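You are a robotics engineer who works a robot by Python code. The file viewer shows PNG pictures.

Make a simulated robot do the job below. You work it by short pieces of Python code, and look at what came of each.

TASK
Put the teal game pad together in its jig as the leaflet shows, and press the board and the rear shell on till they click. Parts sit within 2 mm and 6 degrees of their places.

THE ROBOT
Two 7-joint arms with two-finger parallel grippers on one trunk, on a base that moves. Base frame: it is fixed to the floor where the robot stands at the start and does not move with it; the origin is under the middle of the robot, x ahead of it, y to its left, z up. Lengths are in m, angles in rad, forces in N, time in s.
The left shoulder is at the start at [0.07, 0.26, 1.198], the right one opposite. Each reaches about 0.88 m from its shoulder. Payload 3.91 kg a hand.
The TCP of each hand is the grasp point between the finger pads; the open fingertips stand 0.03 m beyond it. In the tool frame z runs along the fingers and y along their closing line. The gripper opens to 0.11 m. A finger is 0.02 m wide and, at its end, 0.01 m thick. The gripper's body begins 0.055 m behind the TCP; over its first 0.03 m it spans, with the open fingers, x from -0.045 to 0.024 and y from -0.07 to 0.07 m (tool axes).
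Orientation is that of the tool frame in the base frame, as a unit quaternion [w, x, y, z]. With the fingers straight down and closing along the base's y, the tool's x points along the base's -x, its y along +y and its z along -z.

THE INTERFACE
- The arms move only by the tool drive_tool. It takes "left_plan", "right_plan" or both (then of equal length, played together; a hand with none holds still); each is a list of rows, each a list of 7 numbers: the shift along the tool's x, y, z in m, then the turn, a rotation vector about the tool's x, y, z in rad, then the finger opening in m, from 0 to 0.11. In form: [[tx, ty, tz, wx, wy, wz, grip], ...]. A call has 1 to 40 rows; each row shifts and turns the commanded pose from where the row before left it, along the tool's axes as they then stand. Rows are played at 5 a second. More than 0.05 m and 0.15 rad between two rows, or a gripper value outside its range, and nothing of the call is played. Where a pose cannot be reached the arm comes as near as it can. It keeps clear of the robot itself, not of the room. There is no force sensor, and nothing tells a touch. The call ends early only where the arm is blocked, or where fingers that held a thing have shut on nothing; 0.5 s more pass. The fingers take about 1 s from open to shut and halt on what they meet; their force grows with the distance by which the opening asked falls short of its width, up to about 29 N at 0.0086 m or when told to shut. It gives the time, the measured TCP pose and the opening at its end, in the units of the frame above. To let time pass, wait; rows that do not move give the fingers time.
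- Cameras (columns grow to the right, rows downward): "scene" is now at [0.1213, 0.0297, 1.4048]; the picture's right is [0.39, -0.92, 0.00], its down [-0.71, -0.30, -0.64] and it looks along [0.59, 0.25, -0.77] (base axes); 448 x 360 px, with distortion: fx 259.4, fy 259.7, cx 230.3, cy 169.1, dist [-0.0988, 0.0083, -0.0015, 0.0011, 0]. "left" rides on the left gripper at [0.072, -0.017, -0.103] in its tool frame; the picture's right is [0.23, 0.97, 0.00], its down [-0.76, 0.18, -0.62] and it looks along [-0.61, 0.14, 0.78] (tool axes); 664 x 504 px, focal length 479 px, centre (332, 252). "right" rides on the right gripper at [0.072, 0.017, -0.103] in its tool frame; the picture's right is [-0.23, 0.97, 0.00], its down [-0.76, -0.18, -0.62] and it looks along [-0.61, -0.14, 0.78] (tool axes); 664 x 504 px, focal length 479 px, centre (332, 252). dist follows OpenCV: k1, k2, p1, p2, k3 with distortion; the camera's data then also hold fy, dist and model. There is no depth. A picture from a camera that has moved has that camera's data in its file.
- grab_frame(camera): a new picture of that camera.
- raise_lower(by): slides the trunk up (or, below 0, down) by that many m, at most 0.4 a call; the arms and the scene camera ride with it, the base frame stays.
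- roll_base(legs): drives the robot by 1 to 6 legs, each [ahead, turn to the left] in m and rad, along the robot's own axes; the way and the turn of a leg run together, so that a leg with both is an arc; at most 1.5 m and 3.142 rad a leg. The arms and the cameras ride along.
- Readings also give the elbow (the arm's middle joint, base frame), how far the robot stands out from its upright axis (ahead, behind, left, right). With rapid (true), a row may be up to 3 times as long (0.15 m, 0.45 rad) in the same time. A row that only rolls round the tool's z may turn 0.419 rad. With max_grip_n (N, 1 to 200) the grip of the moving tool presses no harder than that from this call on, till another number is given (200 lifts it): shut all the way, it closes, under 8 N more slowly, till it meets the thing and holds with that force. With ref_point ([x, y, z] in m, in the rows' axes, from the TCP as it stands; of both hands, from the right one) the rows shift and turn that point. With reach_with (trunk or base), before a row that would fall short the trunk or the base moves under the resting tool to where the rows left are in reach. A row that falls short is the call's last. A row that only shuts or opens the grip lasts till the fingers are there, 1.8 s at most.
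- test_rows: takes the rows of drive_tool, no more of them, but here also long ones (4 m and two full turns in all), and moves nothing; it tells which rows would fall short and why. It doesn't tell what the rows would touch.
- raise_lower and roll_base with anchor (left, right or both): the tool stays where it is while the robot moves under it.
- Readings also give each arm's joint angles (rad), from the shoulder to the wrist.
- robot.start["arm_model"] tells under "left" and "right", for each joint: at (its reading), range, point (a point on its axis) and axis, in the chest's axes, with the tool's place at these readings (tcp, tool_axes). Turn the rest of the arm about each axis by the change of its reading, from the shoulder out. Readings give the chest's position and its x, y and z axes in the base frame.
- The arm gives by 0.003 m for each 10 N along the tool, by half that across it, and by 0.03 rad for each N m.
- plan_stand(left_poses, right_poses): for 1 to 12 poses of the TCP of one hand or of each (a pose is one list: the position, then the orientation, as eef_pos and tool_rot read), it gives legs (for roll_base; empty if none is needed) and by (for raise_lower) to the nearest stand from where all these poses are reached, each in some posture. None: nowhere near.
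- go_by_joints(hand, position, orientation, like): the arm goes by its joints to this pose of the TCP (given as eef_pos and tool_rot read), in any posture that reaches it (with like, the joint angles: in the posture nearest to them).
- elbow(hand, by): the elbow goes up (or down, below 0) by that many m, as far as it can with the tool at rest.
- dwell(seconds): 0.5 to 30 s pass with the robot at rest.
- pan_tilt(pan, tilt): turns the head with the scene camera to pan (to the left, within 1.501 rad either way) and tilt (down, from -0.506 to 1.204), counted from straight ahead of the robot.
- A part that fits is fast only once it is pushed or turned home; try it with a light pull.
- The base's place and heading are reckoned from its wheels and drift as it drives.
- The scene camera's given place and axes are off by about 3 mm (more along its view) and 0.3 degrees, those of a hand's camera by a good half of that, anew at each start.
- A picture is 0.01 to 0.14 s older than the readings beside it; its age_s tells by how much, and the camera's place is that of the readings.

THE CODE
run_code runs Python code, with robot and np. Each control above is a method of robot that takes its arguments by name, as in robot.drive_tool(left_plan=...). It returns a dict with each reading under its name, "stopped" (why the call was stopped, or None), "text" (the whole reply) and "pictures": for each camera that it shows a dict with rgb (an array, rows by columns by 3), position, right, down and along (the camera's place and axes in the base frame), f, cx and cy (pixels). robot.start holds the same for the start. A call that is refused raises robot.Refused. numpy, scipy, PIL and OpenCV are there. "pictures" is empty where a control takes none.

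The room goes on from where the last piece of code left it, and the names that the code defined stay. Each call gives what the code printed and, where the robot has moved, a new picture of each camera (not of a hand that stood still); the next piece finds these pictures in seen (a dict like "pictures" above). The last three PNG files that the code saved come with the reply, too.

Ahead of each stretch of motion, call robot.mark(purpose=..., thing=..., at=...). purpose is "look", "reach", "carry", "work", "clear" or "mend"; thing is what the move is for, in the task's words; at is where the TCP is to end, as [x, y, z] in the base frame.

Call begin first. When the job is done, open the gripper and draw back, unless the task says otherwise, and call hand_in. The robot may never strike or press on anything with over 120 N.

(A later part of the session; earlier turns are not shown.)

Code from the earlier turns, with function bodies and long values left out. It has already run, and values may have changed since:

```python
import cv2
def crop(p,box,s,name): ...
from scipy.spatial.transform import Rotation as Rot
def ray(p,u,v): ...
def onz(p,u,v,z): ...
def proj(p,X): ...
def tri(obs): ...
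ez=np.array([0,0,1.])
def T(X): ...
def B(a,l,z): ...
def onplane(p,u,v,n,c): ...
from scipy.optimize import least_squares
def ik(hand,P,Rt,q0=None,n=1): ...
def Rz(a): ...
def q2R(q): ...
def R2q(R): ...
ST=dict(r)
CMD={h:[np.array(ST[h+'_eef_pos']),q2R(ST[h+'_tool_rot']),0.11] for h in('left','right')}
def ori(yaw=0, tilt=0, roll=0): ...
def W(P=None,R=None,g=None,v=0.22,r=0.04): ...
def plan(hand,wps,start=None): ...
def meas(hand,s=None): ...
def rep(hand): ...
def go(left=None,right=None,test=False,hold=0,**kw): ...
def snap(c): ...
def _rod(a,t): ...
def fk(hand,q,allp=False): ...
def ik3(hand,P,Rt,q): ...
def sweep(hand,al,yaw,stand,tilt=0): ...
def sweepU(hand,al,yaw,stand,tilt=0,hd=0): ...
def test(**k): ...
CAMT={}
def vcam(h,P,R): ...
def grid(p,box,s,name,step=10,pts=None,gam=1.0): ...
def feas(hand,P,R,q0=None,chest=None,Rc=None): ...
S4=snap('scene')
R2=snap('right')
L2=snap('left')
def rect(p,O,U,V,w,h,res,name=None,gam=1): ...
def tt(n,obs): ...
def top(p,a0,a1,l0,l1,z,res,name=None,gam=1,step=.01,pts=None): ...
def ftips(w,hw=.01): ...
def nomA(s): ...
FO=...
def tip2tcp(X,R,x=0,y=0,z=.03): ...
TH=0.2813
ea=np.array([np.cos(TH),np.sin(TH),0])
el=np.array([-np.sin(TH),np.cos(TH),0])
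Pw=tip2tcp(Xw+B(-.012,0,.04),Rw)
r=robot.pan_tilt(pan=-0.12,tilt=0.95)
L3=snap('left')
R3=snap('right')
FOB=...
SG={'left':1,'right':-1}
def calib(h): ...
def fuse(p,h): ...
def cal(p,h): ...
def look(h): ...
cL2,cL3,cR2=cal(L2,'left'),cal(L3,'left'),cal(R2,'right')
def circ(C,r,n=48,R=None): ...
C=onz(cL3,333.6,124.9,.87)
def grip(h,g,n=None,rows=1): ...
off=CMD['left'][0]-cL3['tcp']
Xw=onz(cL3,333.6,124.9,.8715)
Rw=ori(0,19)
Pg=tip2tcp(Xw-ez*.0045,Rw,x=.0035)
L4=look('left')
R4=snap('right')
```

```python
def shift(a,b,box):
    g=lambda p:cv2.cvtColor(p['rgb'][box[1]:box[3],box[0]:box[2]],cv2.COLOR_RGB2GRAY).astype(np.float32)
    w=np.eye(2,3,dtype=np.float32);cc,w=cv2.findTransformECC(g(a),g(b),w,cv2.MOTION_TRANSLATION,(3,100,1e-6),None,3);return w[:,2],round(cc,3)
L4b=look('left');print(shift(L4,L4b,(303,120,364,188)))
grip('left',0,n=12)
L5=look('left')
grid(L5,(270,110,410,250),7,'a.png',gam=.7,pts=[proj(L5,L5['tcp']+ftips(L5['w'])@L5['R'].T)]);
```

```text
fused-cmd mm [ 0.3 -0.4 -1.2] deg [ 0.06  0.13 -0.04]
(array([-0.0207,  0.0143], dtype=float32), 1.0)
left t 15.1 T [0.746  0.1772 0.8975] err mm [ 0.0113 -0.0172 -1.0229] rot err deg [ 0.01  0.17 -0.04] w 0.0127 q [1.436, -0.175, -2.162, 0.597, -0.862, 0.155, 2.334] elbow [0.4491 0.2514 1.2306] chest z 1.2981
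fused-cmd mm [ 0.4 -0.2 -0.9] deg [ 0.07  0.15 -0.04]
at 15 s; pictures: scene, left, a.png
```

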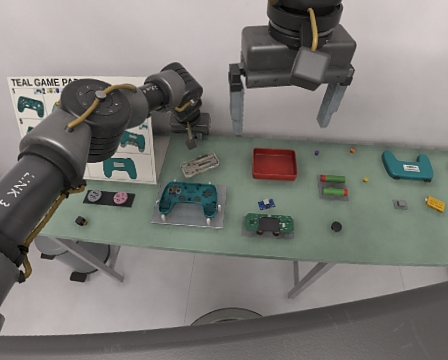

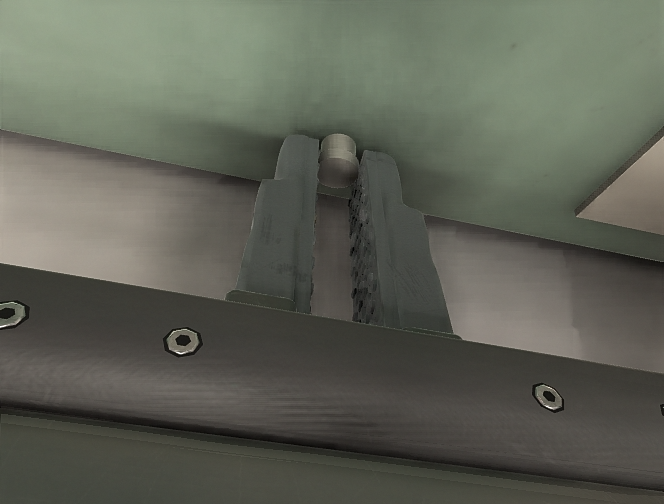

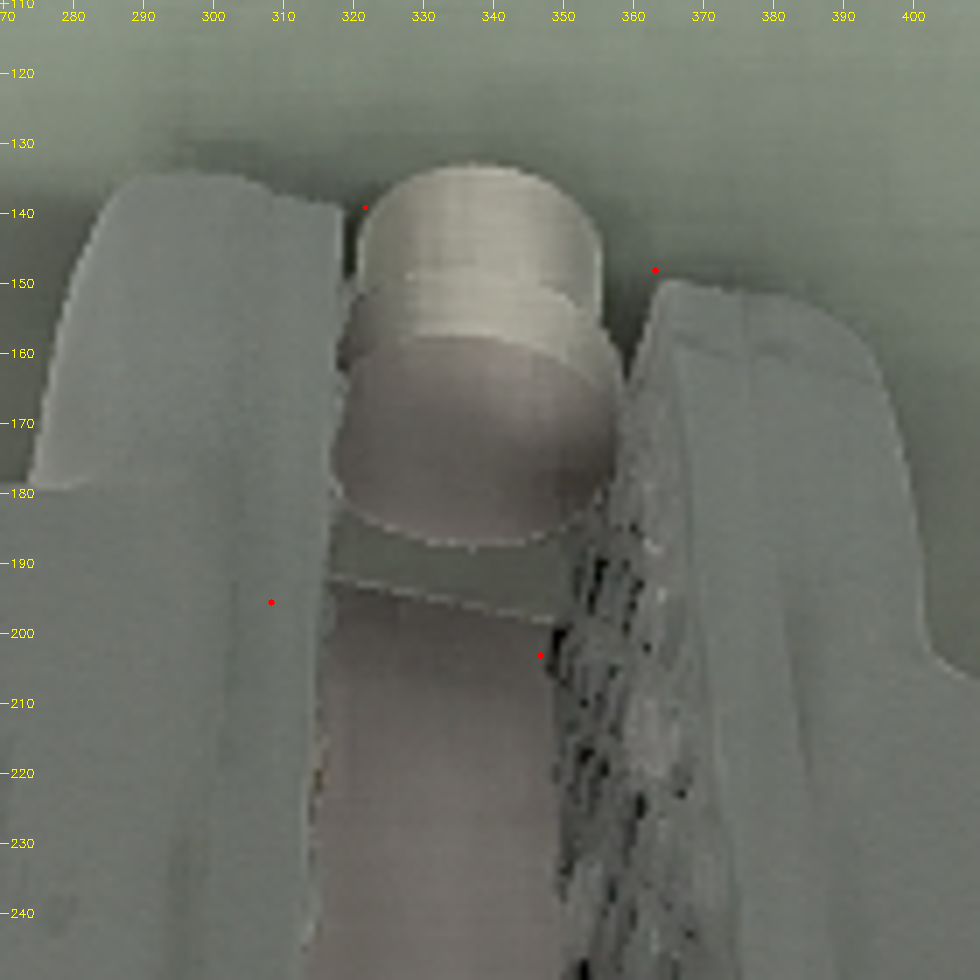

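```python
GAP=.0011
FOB={'left':[(ftips(.11+GAP),FO['left']),(ftips(.03+GAP)[[0,2,3]],np.array([(290.5,133.3),(391.8,154.8),(373.5,208)])),(ftips(.0127+GAP)[[0,2]],np.array([(318.8,138.5),(364,149)]))],'right':[(ftips(.11+GAP),FO['right'])]}
calib('left');calib('right')
def recal(c):
    n=vcam(c['h'],c['tcp'],c['R']);c.update(n)
for c in(cL2,cL3,cR2,L4,L5):recal(c)
X=tt('white LL',[(cL2,93.7,67.2),(cL3,333.6,124.7),(L4,332,170.7)])
Hw=onz(cR2,556.7,72.3,.883);print(T(Hw))
inh=L5['R'].T@(onz(L5,336,172.5,X[2])-L5['tcp']);print('in hand',inh)
Rp=ori(-6,19)
Ph=Hw+ez*.036-Rp@inh
P0=CMD['left'][0]
wp=[W(P0+B(-.012,0,.06),v=.12,r=.03),W(Ph+B(.02,0,.02),Rp,r=.03),W(Ph,v=.08)]
test(left=wp)
```

```text
left [ 0.072  -0.0176 -0.1029] [-0.5  0.3 -0.3  1.8 -0.2 -1.  -0.3 -0.2  0.6 -0.5 -0.2 -0.4 -0.2  0.   0.9  0.4  0.3 -0.5]
right [ 0.0731  0.0154 -0.1025] [-0.1 -0.3  0.4  1.3  0.1 -0.4 -0.4 -0.4]
white LL [0.7507 0.1762 0.873 ] [0.7 0.6 1. ]
[0.5386 0.1897 0.883 ]
in hand [ 0.0028 -0.0002  0.025 ]
10 rows: every row is in reach
at 15 s; pictures: scene
```

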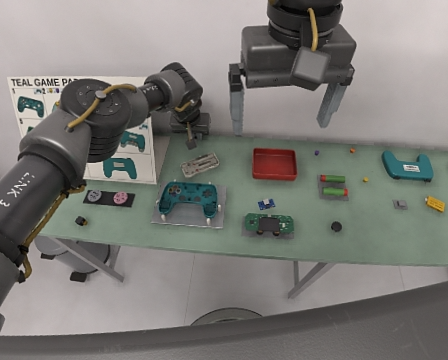

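```python
robot.mark(purpose="carry",thing="white button",at=list(Ph-ez*.03))
go(left=wp)
L6=look('left');R5=snap('right')
grid(L6,(130,0,530,260),3.8,'a.png',20,gam=.8);grid(R5,(500,20,640,160),7,'b.png',gam=.8);
```

```text
left t 17.6 T [0.5337 0.1905 0.9433] err mm [ 0.5223  0.0234 -0.2234] rot err deg [-0.09  0.17  0.34] w 0.0127 q [1.607, 0.262, -2.016, 1.918, -1.058, -0.428, 2.868] elbow [0.4275 0.4104 1.2999] chest z 1.2975
fused-cmd mm [ 0.5  0.2 -0.3] deg [-0.14  0.21  0.32]
at 18 s; pictures: scene, left, a.png, b.png
```

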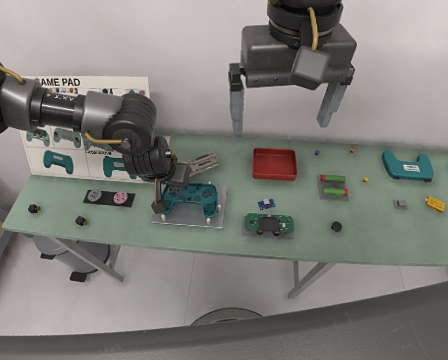

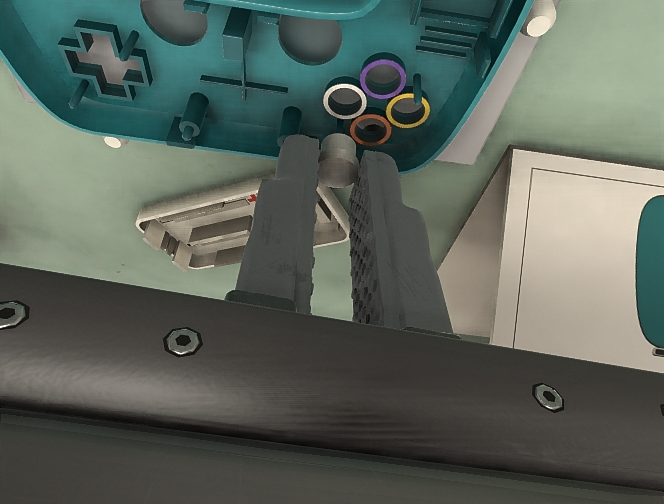

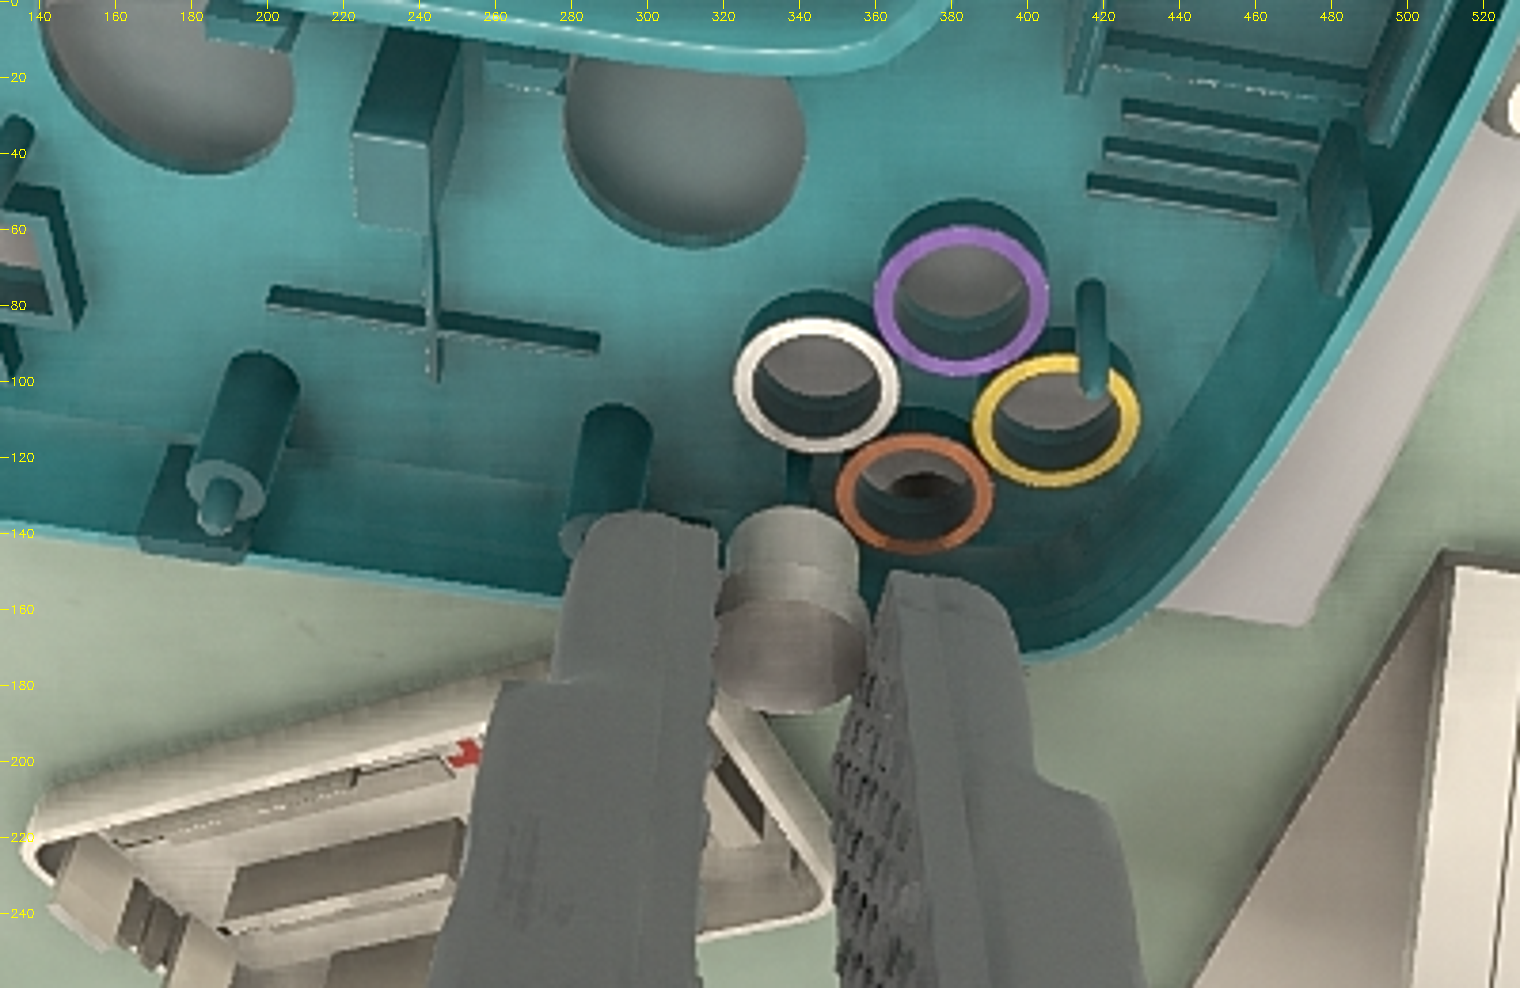

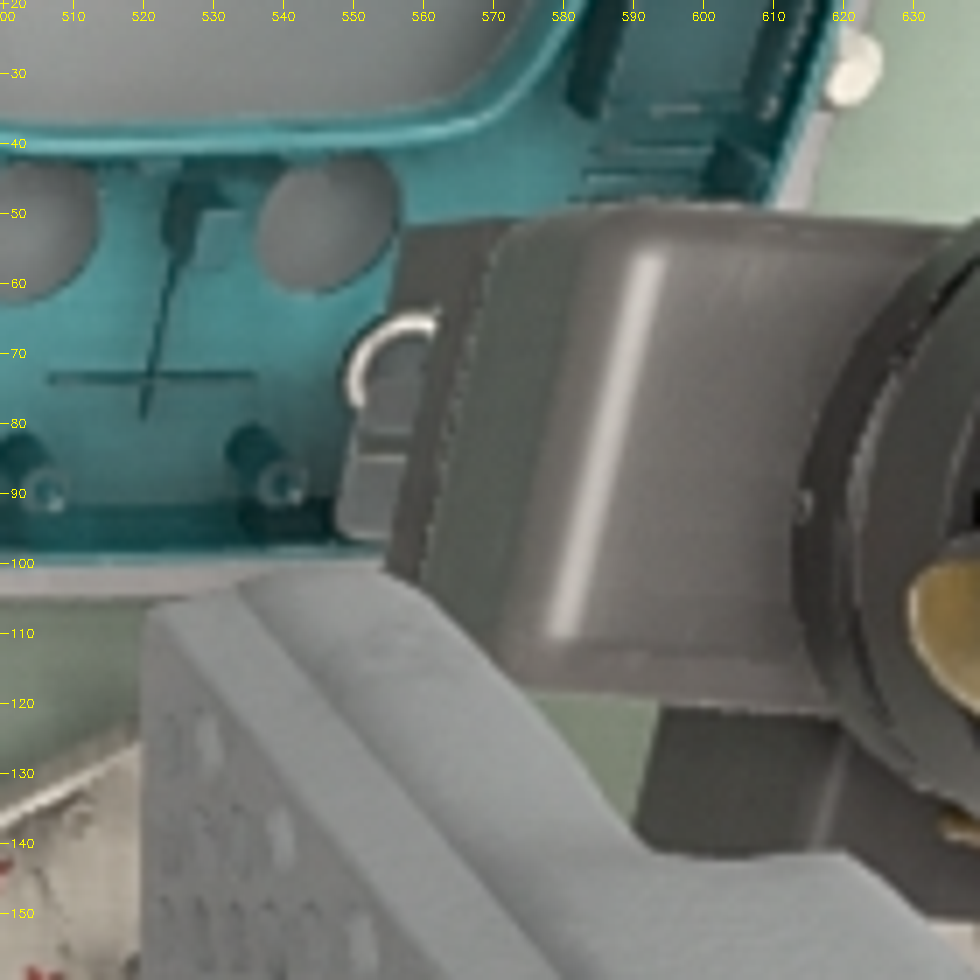

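```python
from scipy.ndimage import map_coordinates
def snapedge(p,uv,nrm,w=2.5,pol=0):
    s=np.arange(-w,w+1e-6,.25);Q=uv[:,None,:]+s[None,:,None]*nrm[:,None,:]
    im=p['rgb'].astype(np.float32)
    def smp(Q):return cv2.remap(im,Q[...,0].astype(np.float32),Q[...,1].astype(np.float32),cv2.INTER_CUBIC)
    tg=np.stack([-nrm[:,1],nrm[:,0]],1)[:,None,:]
    D=sum(smp(Q+.5*nrm[:,None,:]+k*tg)-smp(Q-.5*nrm[:,None,:]+k*tg) for k in(-.7,0,.7))/3
    g=np.linalg.norm(D,axis=2) if pol==0 else np.maximum(pol*D.sum(2),0)/1.73
    i=g.argmax(1);ok=(i>0)&(i<len(s)-1);i=np.clip(i,1,len(s)-2);k=np.arange(len(uv))
    a,b,c=g[k,i-1],g[k,i],g[k,i+1];d=.25*.5*(a-c)/np.minimum(a-2*b+c,-1e-6)
    ok&=(uv[:,0]>2)&(uv[:,1]>2)&(uv[:,0]<im.shape[1]-3)&(uv[:,1]<im.shape[0]-3)
    return uv+(s[i]+np.clip(d,-.25,.25))[:,None]*nrm,np.where(ok,b,0)
def efit(model,x0,w=(3,2,1.5),thr=6,sc=1e-3,verbose=True,prior=None):
    # model(x) -> list of (picture, 3D curve[, polarity])
    x=np.array(x0,float)
    for ww in w:
        obs=[]
        for m in model(x):
            uv=proj(m[0],m[1]);t=np.gradient(uv,axis=0);n=np.stack([t[:,1],-t[:,0]],1);n/=np.linalg.norm(n,axis=1)[:,None]
            e,g=snapedge(m[0],uv,n,ww,m[2] if len(m)>2 else 0);obs.append((e,n,g>thr))
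        def f(y):
            r=np.concatenate([((proj(m[0],m[1])-e)*n).sum(1)[ok] for m,(e,n,ok) in zip(model(y),obs)])
            return r if prior is None else np.r_[r,prior(y)]
        o=least_squares(f,x,loss='cauchy',f_scale=.4,x_scale=sc);x=o.x
    if verbose:print('fit',(x*1e3).round(2),'n',len(o.fun),'med',np.median(np.abs(o.fun)).round(2))
    return x
def arc(C,r,t0=0,t1=360,n=40):
    t=np.radians(np.linspace(t0,t1,n));return C+r*(np.outer(np.cos(t),ea)+np.outer(np.sin(t),el))
def show(ms,p,box,s,name,gam=.8,step=10):return grid(p,box,s,name,step,pts=[proj(p,m[1]) for m in ms if m[0] is p],gam=gam)
def rings(p,z):
    def m(x):
        out=[]
        for k in range(4):
            t=x[3]+k*np.pi/2;C=B(x[0]+x[2]*np.cos(t),x[1]+x[2]*np.sin(t),z)
            out+=[(p,arc(C,x[4])),(p,arc(C,x[5]))]
        return out
    return m
tt('w ring',[(L6,344.5,101),(cR2,556.7,72.3)]);tt('y ring',[(L6,407.8,110.3),(cR2,578.7,71.5)])
tt('rib x',[(L6,243.5,85.5),(cR2,521,73.3)]);tt('post',[(L6,189,129),(cR2,505.6,89.7)]);tt('peg',[(L6,537,25),(cR2,621.3,30.5)]);tt('leaf',[(L6,512.5,149),(cR2,613,90.5)])
for p,uv in((L6,(376,105.5)),(cR2,(567.7,71.9))):
    c=T(onz(p,*uv,.88));x=efit(rings(p,.88),[c[0],c[1],.011,0,.0059,.008],w=(3,2,1.5) if p is L6 else (1,1));print(T(p['position']))
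    if p is L6:show(rings(p,.88)(x),p,(300,40,450,200),7,'a.png')
top(L6,.50,.585,.075,.255,.88,.00012,'b.png',.8);
```

```text
w ring [0.5386 0.1897 0.8852] [1.1 1.1]
y ring [0.5379 0.2113 0.8863] [1.1 1.1]
rib x [0.54   0.1549 0.8826] [1.5 1.5]
post [0.5517 0.138  0.8951] [1.2 1.2]
peg [0.4972 0.2352 0.8959] [0.8 0.8]
leaf [0.5643 0.2622 0.869 ] [0.7 0.7]
fit [544.24 202.14  11.36   0.44   6.06   7.73] n 307 med 0.07
[0.4311 0.1834 1.0174]
fit [539.67 202.58  11.11  -0.3    5.68   7.68] n 312 med 0.08
[ 0.3714 -0.0339  1.3782]
at 18 s; pictures: a.png, b.png
```

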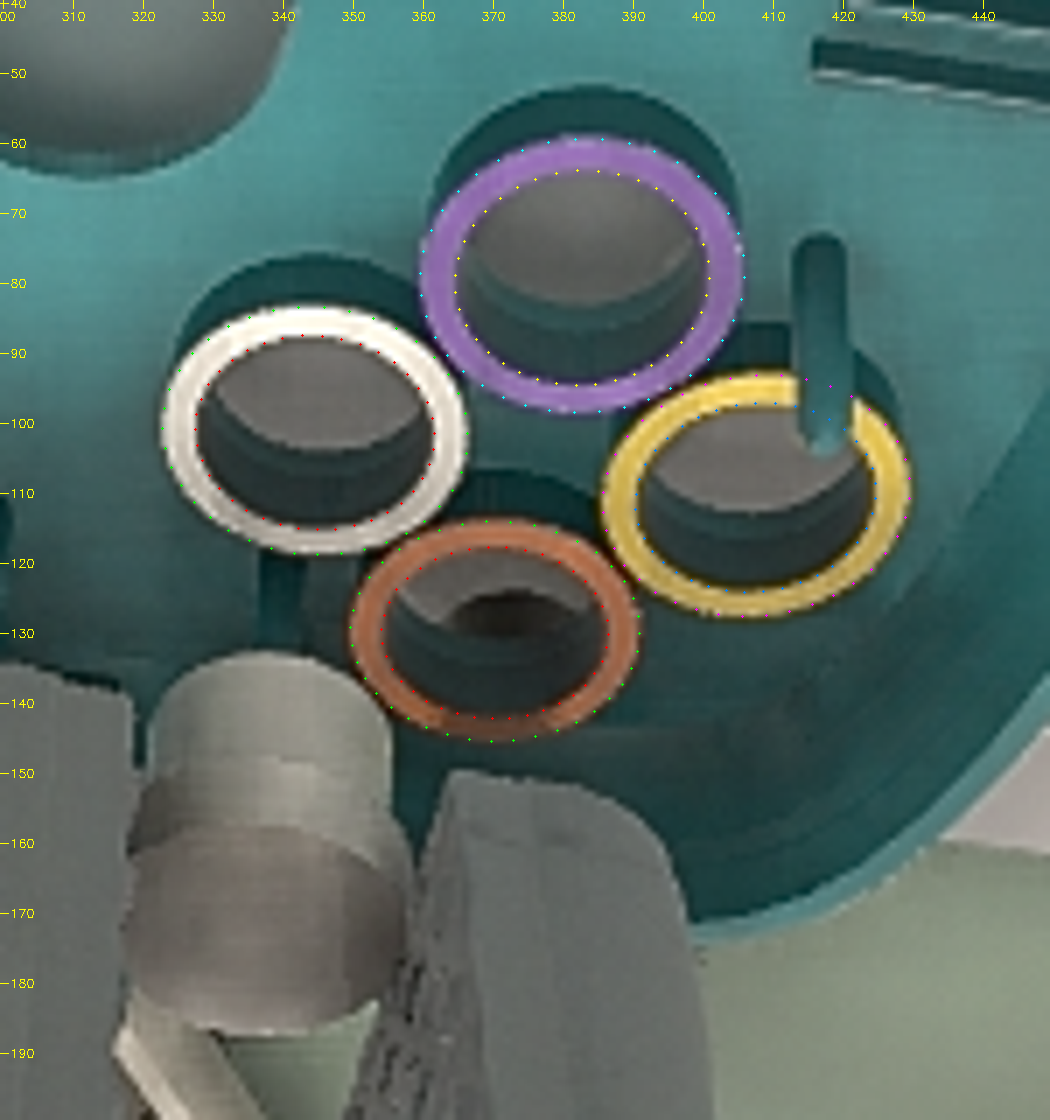

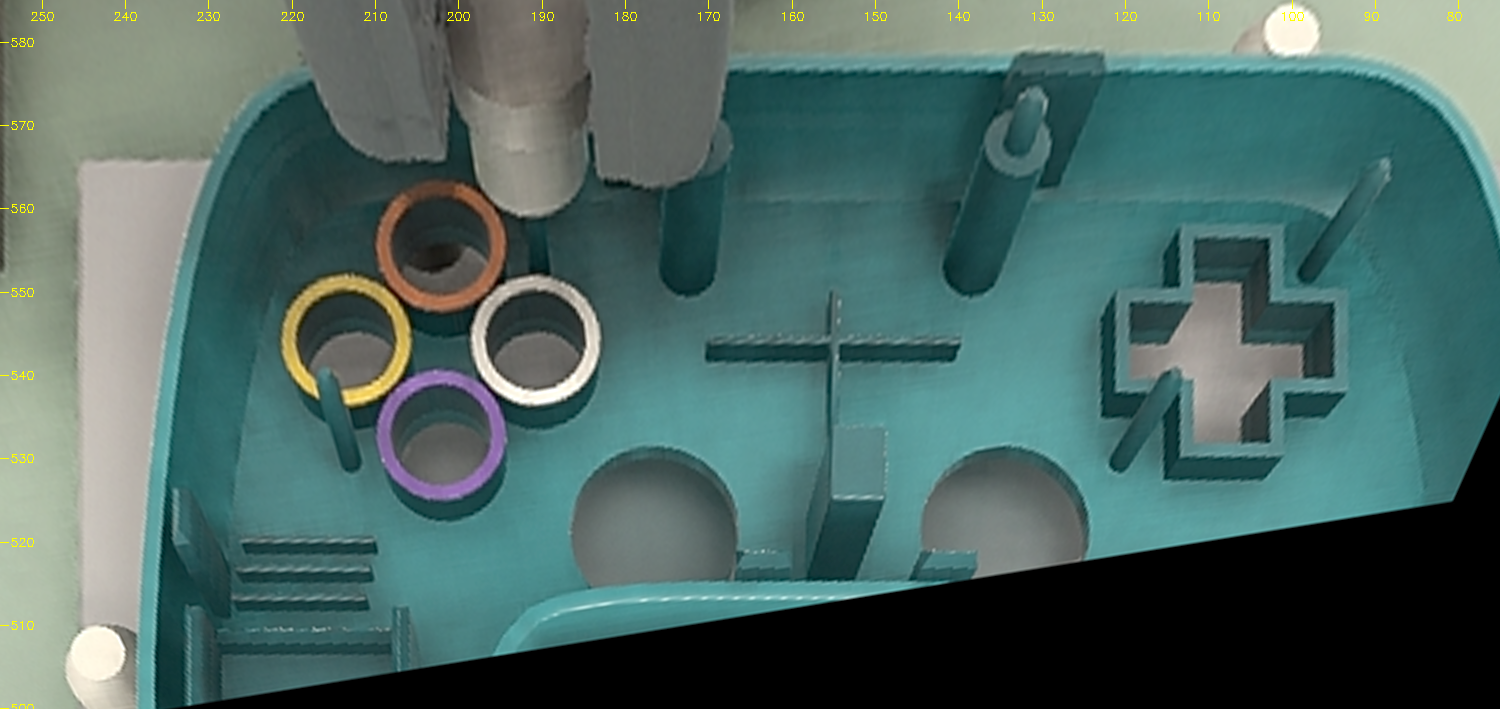

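```python
def seg(A,Bp,n=12):return np.linspace(A,Bp,n)
def btn(p,z,part=False,dims=None):
    def m(x):
        C=B(x[0],x[1],z);rf,hf,rs,H=x[2:6] if dims is None else dims
        d=T(p['position']-C);t=np.degrees(np.arctan2(d[1],d[0]))
        out=[(p,arc(C,rf,t+115,t+245)),(p,arc(C,rf,t-55,t+55,25)),(p,arc(C-ez*hf,rf,t-55,t+55,25)),(p,arc(C-ez*H,rs,t-90,t+90))]
        if not part:out+=[(p,arc(C,rf,t+88,t+115,10)),(p,arc(C,rf,t-115,t-88,10)),(p,arc(C-ez*hf,rf,t+58,t+90,10)),(p,arc(C-ez*hf,rf,t-90,t-58,10))]
        for s in(-88,88):
            Q=arc(C-ez*H,rs,t+s,t+s,1)[0];out.append((p,seg(Q,Q+ez*.002,5)))
        return out
    return m
for p,uv in((cL3,(333.6,124.7)),(L4,(332,170.7))):
    c=T(onz(p,*uv,.873));x=efit(btn(p,.873),[c[0],c[1],.0067,.004,.0053,.012])
show(btn(p,.873)(x),p,(300,120,370,195),10,'a.png')
c=T(onz(cL2,93.7,67.2,.873));efit(lambda x:[(cL2,arc(B(x[0],x[1],.873),x[2]))],[c[0],c[1],.0067],w=(1.5,1))
print('base corner');tt('c',[(cL3,533.5,168),(L4,575,215),(S4,368.3,192.7)])
grid(L6,(300,120,370,195),10,'b.png');
```

```text
fit [751.39 176.77   6.75   3.65   5.46  11.14] n 178 med 0.07
fit [751.44 175.24   6.66   3.74   5.43  11.24] n 175 med 0.11
fit [750.23 176.95   6.81] n 40 med 0.07
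base corner
c [0.763  0.2689 0.8578] [0.8 1.3 1.4]
at 18 s; pictures: a.png, b.png
```

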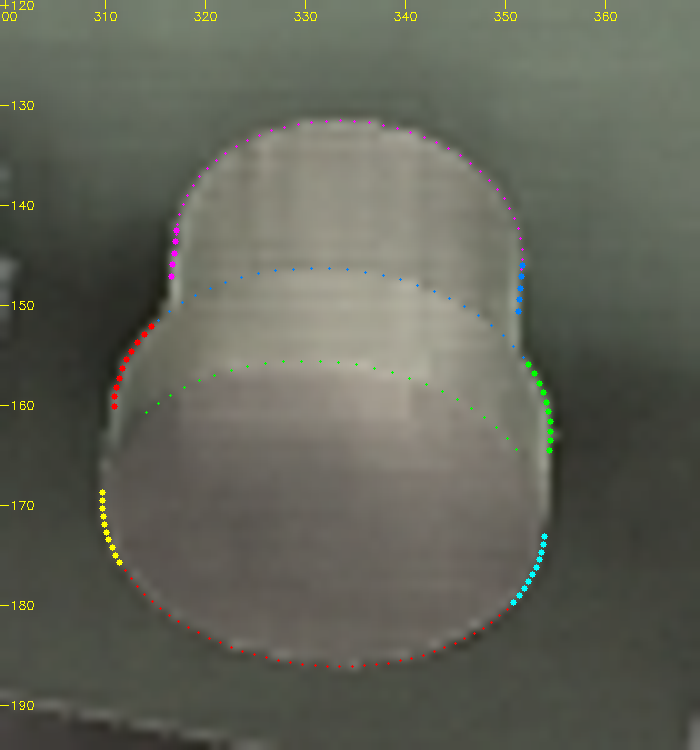

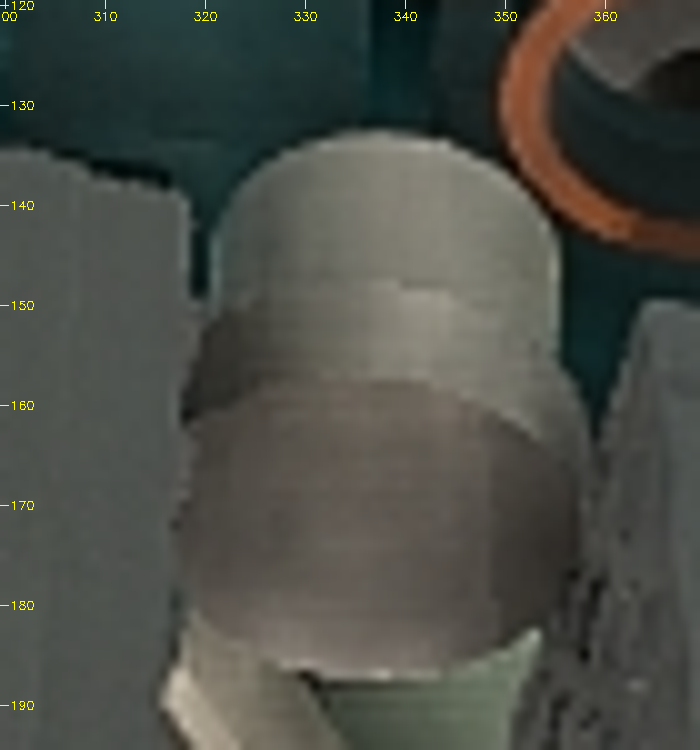

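```python
BD=(.0067,.0037,.00546,.0112)
def btnT(p,z,dims=BD):
    def m(x):
        C=B(x[0],x[1],z);Cb=B(x[2],x[3],z-dims[3]);rf,hf,rs,H=dims
        d=T(p['position']-C);t=np.degrees(np.arctan2(d[1],d[0]))
        return [(p,arc(C,rf,t+125,t+235)),(p,arc(C,rf,t-55,t+55,25)),(p,arc(Cb,rs,t-88,t+88))]
    return m
c=T(onz(L5,336,172.5,.8726));x=efit(btnT(L5,.8726),[c[0],c[1],c[0],c[1]])
inh=L5['R'].T@(B(x[0],x[1],.8726)-L5['tcp']);print(inh)
c=T(L6['tcp']+L6['R']@inh);x=efit(btnT(L6,c[2]),[c[0],c[1],c[0],c[1]])
inh=L6['R'].T@(B(x[0],x[1],c[2])-L6['tcp']);inb=L6['R'].T@(B(x[2],x[3],c[2]-BD[3])-L6['tcp']);print(inh,inb)
def ringfit(p,x0,ks=(0,1,2,3),arcs={},w=(4,2,1.5),fixz=None):
    def m(x):
        out=[]
        for k in ks:
            t=x[3]+k*np.pi/2;C=B(x[0]+.011*np.cos(t),x[1]+.011*np.sin(t),x[2]);a=arcs.get(k,(0,360))
            out+=[(p,arc(C,.00587,*a)),(p,arc(C,.00748,*a))]
        return out
    x=efit(m,x0,w=w,prior=lambda y:[(y[3]-x0[3])*200,(y[2]-x0[2])*(fixz or 300)]);return x,m(x)
xr,_=ringfit(L6,[.5407,.2015,.8843,0])
Hw=B(xr[0],xr[1]-.011,xr[2])
off=CMD['left'][0]-L6['tcp']
Rp=ori(-25,19)
P=Hw+ez*.0055-Rp@inb+off
go(left=[W(P+ez*.004,Rp,v=.05,r=.003),W(P,v=.02)])
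L7=look('left')
grid(L7,(250,80,450,230),7,'a.png',gam=.7,pts=[proj(L7,m[1]) for m in _]);
```

```text
fit [752.6  176.99 752.4  176.83] n 102 med 0.12
[ 0.0022 -0.      0.0256]
fit [539.59 189.87 539.38 189.79] n 103 med 0.13
[ 0.0024 -0.0002  0.0256] [ 0.0062 -0.0002  0.0361]
fit [540.6  201.54 884.42   0.34] n 310 med 0.07
left t 19.7 T [0.5347 0.194  0.927 ] err mm [-0.1682  0.9285  0.6012] rot err deg [ 0.14 -0.11  0.19] w 0.0127 q [1.578, 0.33, -2.051, 1.888, -0.89, -0.393, 2.398] elbow [0.415  0.4392 1.288 ] chest z 1.2982
fused-cmd mm [-0.6  0.9 -0.5] deg [ 0.14 -0.08  0.16]
at 20 s; pictures: scene, left, a.png
```

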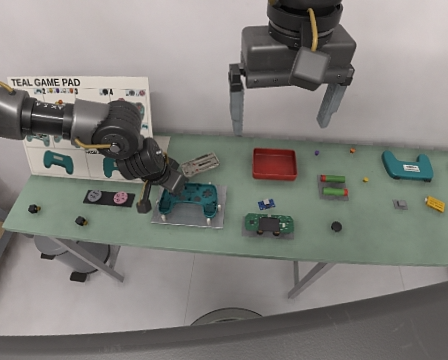

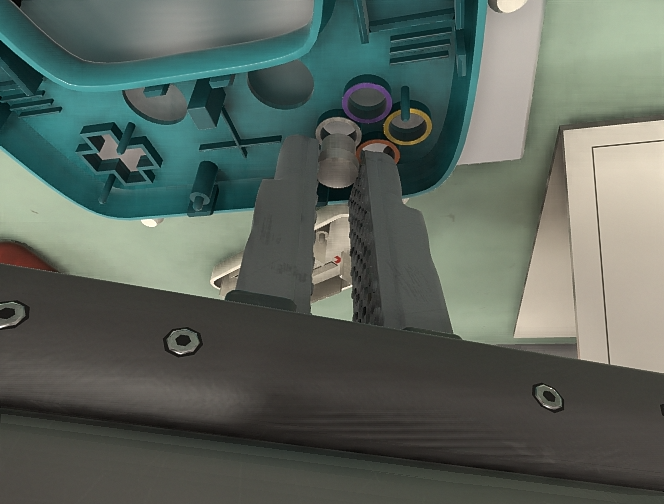

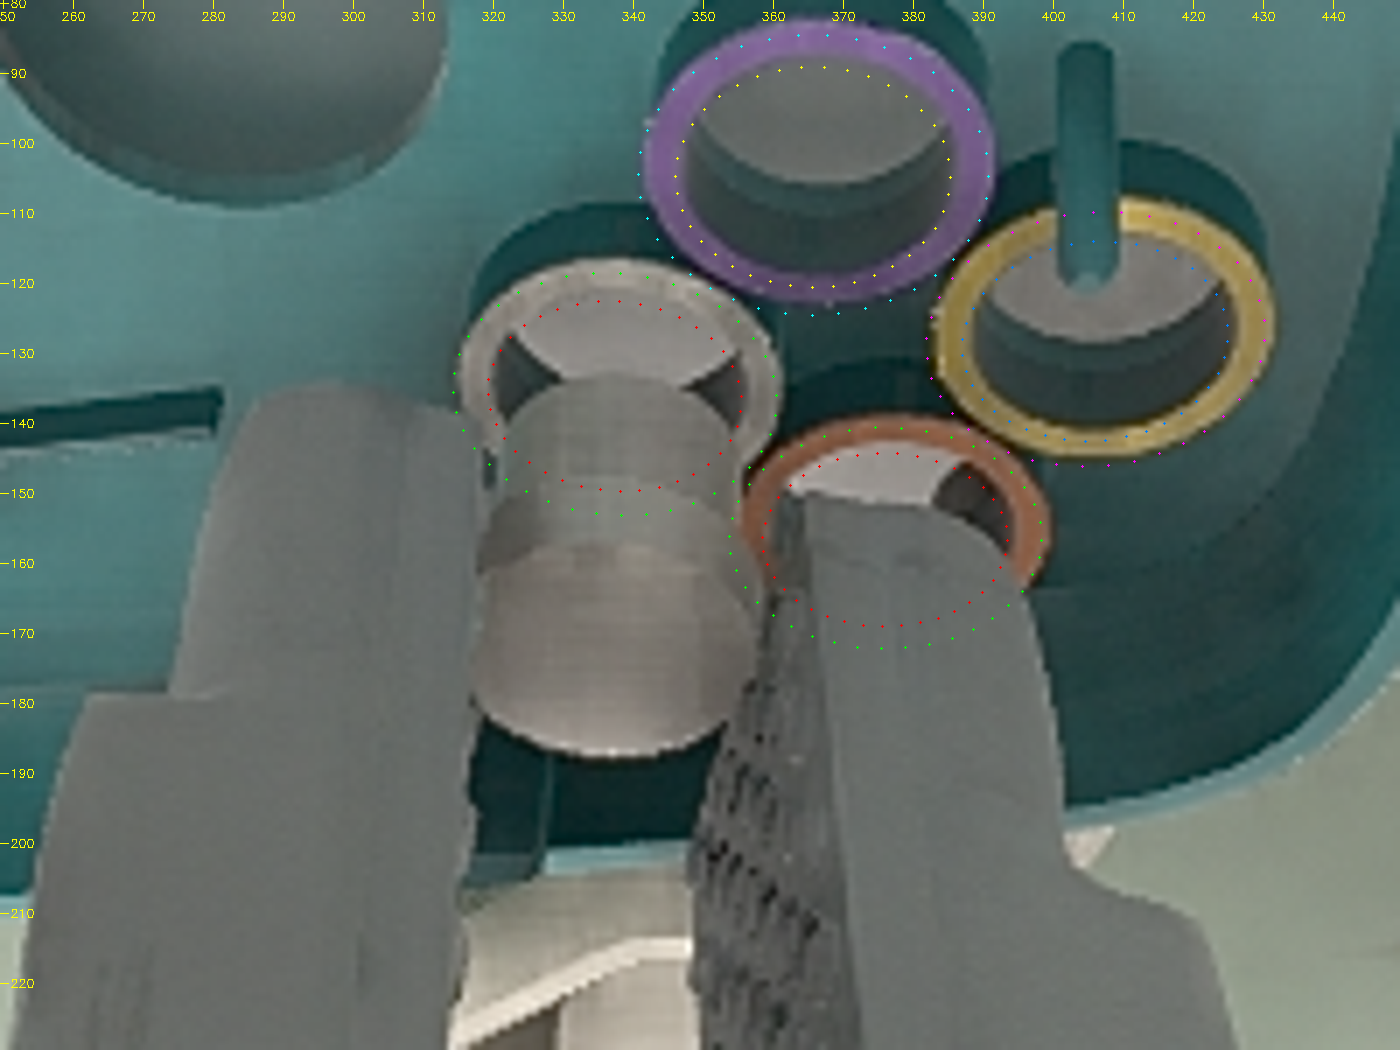

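```python
xr,_=ringfit(L7,[.5401,.2018,.8843,0],arcs={0:(95,215),3:(75,240)},fixz=30)
Hw=B(xr[0],xr[1]-.011,xr[2])
c=T(L7['tcp']+L7['R']@inh);x=efit(btnT(L7,c[2]),[c[0],c[1],c[0],c[1]])
print('top',T(L7['tcp']+L7['R']@inh-Hw)*1e3,'bottom',T(L7['tcp']+L7['R']@inb-Hw)*1e3,T(B(x[2],x[3],c[2]-BD[3])-Hw)*1e3)
top(L7,.48,.585,.065,.255,.8843,.00012,'b.png',.8);
```

```text
fit [539.81 201.98 884.61  -0.97] n 311 med 0.12
fit [539.84 191.38 539.62 191.41] n 104 med 0.2
top [-0.0358  0.3917 16.3659] bottom [-0.1965  0.4341  5.1649] [-0.1903  0.4294  5.1659]
at 20 s; pictures: b.png
```

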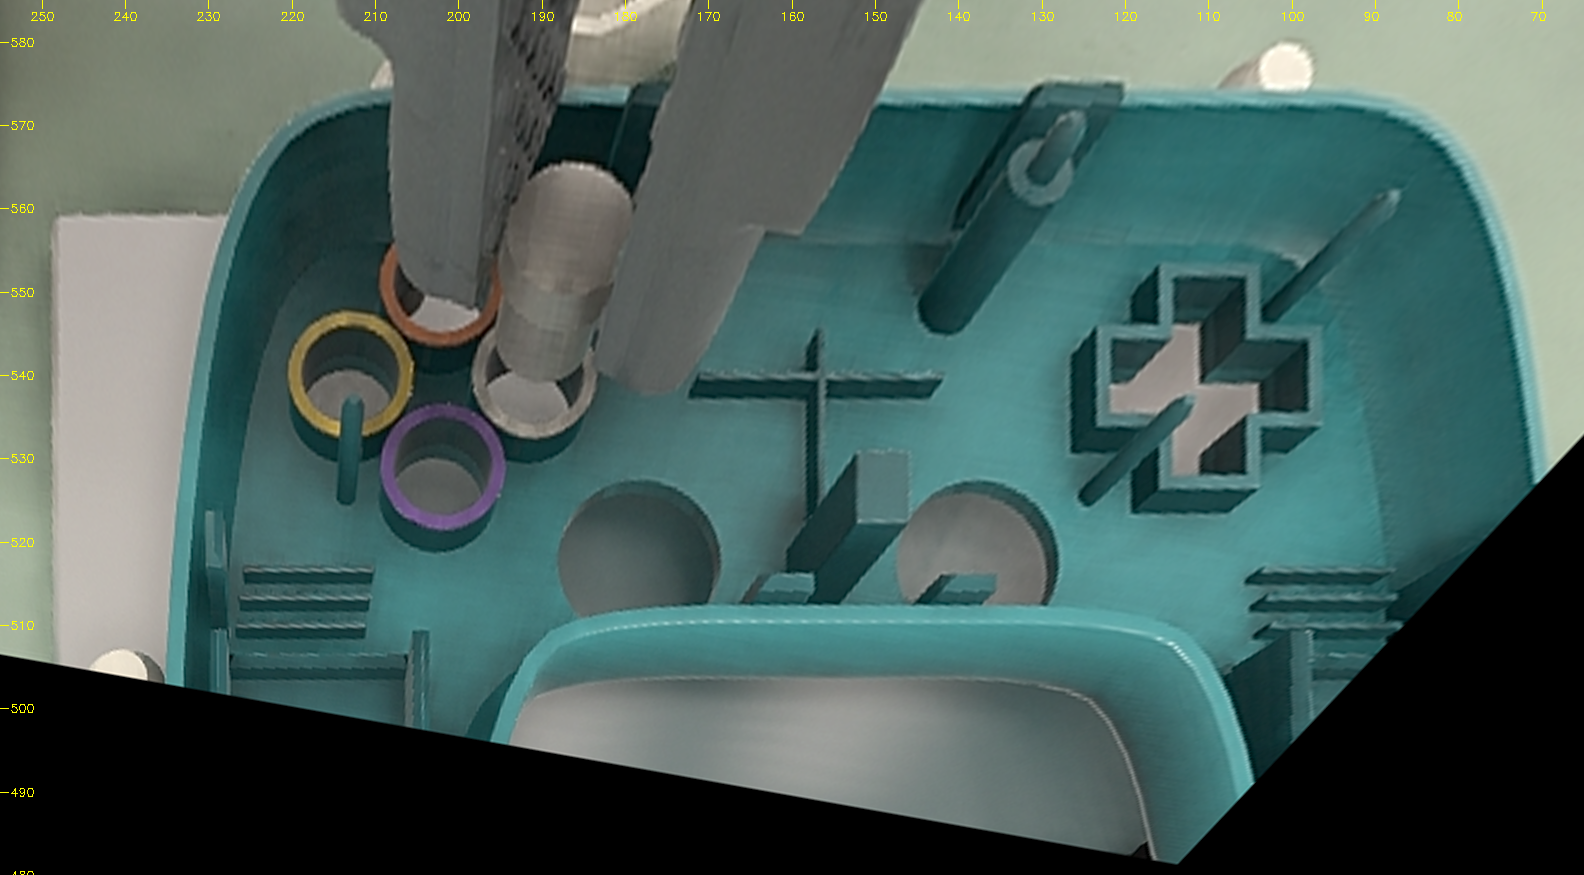

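```python
def rel(h,*steps,v=.015,R=None,g=None,**kw):
    P=CMD[h][0].copy();wp=[]
    for s in steps:
        P=P+B(*s)*1e-3;wp.append(W(P,R,g,v=v,r=.001))
    return go(**{h:wp},**kw)
rel('left',(.15,-.4,-2.5),(0,0,-5.2),v=.012)
L8=look('left')
xr,_=ringfit(L8,[.5398,.202,.8846,0],ks=(1,2),fixz=100)
Hw=B(xr[0],xr[1]-.011,xr[2])
print('top',T(L8['tcp']+L8['R']@inh-Hw)*1e3,'bottom',T(L8['tcp']+L8['R']@inb-Hw)*1e3)
c=T(L8['tcp']+L8['R']@inh);cb=T(L8['tcp']+L8['R']@inb)
show(_+btnT(L8,c[2])([c[0],c[1],cb[0],cb[1]]),L8,(270,90,440,210),7,'a.png',gam=.7);
```

```text
left t 21.3 T [0.533  0.1932 0.9185] err mm [-1.9963  0.5643 -0.1988] rot err deg [0.21 0.   0.08] w 0.0127 q [1.56, 0.33, -2.053, 1.874, -0.881, -0.398, 2.381] elbow [0.4181 0.4365 1.2802] chest z 1.2982
fused-cmd mm [-1.2  0.8 -0.5] deg [0.19 0.04 0.1 ]
fit [539.77 201.34 884.71  -0.17] n 152 med 0.16
top [-0.5276  0.459   8.5336] bottom [-0.7134  0.5119 -2.6669]
at 21 s; pictures: scene, left, a.png
```

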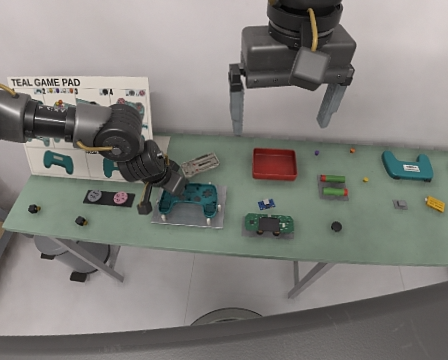

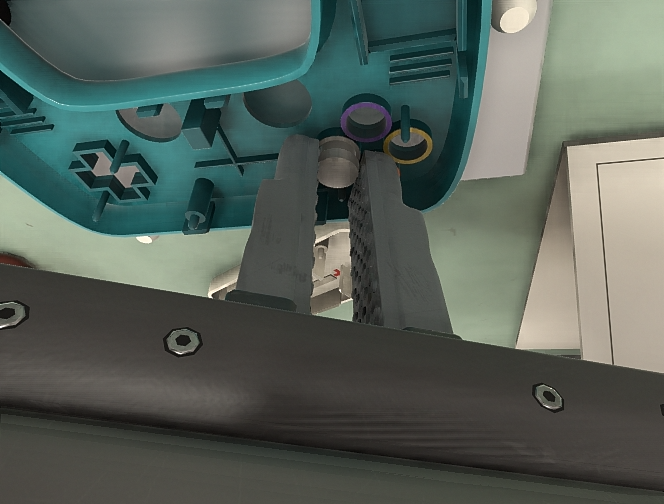

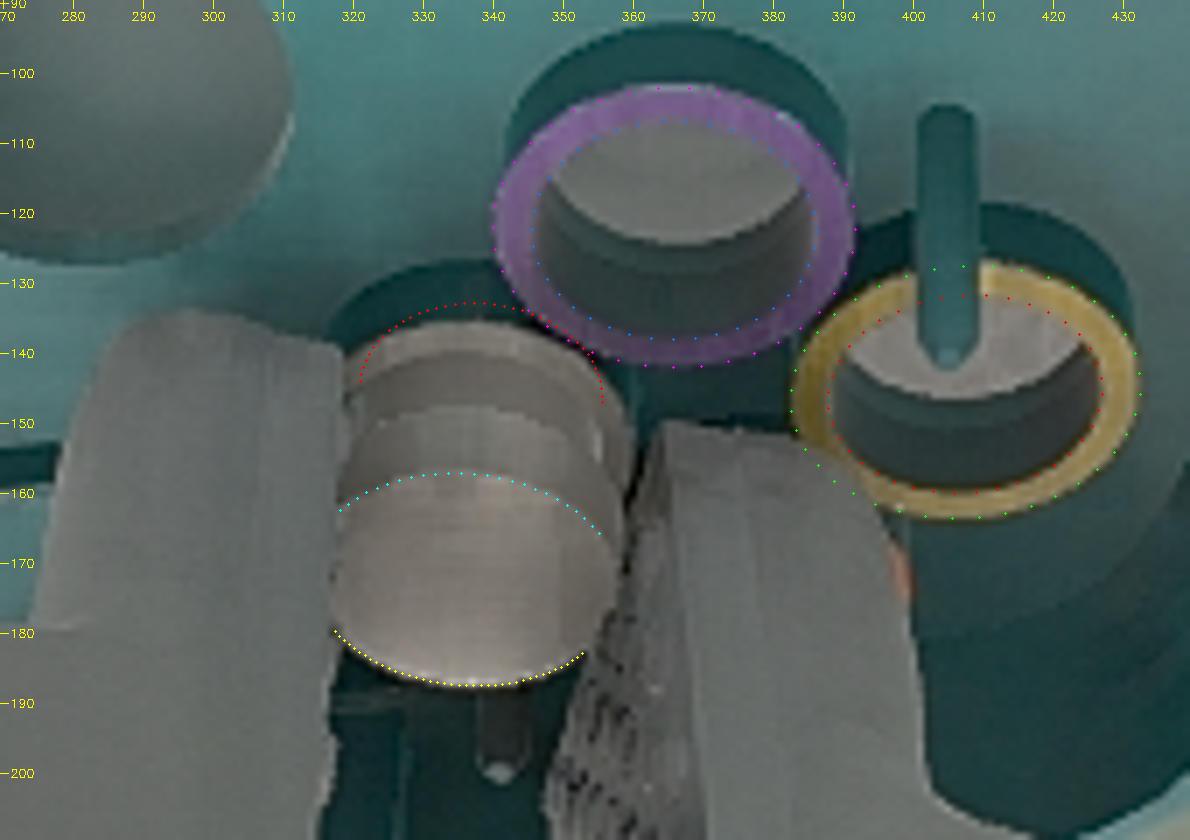

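```python
robot.mark(purpose="clear",thing="white button",at=list(CMD['left'][0]+ez*.06))
grip('left',.0175)
rel('left',(0,0,20),(0,0,55),v=.10)
L9=look('left')
grid(L9,(200,0,500,150),5,'a.png',gam=.8)
test(left=[W(B(.50,.43,.975),ori(-10,0),.05)])
```

```text
left t 21.8 T [0.5332 0.1933 0.9183] err mm [-1.7764  0.6049 -0.3988] rot err deg [0.21 0.   0.08] w 0.0175 q [1.56, 0.33, -2.053, 1.873, -0.881, -0.396, 2.379] elbow [0.4181 0.4365 1.2802] chest z 1.2982
left t 23.2 T [0.5345 0.1952 0.9925] err mm [-0.4932  2.5241 -1.1988] rot err deg [0.21 0.   0.08] w 0.0175 q [1.717, 0.347, -1.99, 1.983, -0.986, -0.288, 2.505] elbow [0.4122 0.4403 1.3388] chest z 1.2976
fused-cmd mm [ 0.1  2.1 -0.9] deg [0.19 0.03 0.05]
7 rows: every row is in reach
at 23 s; pictures: scene, left, a.png
```

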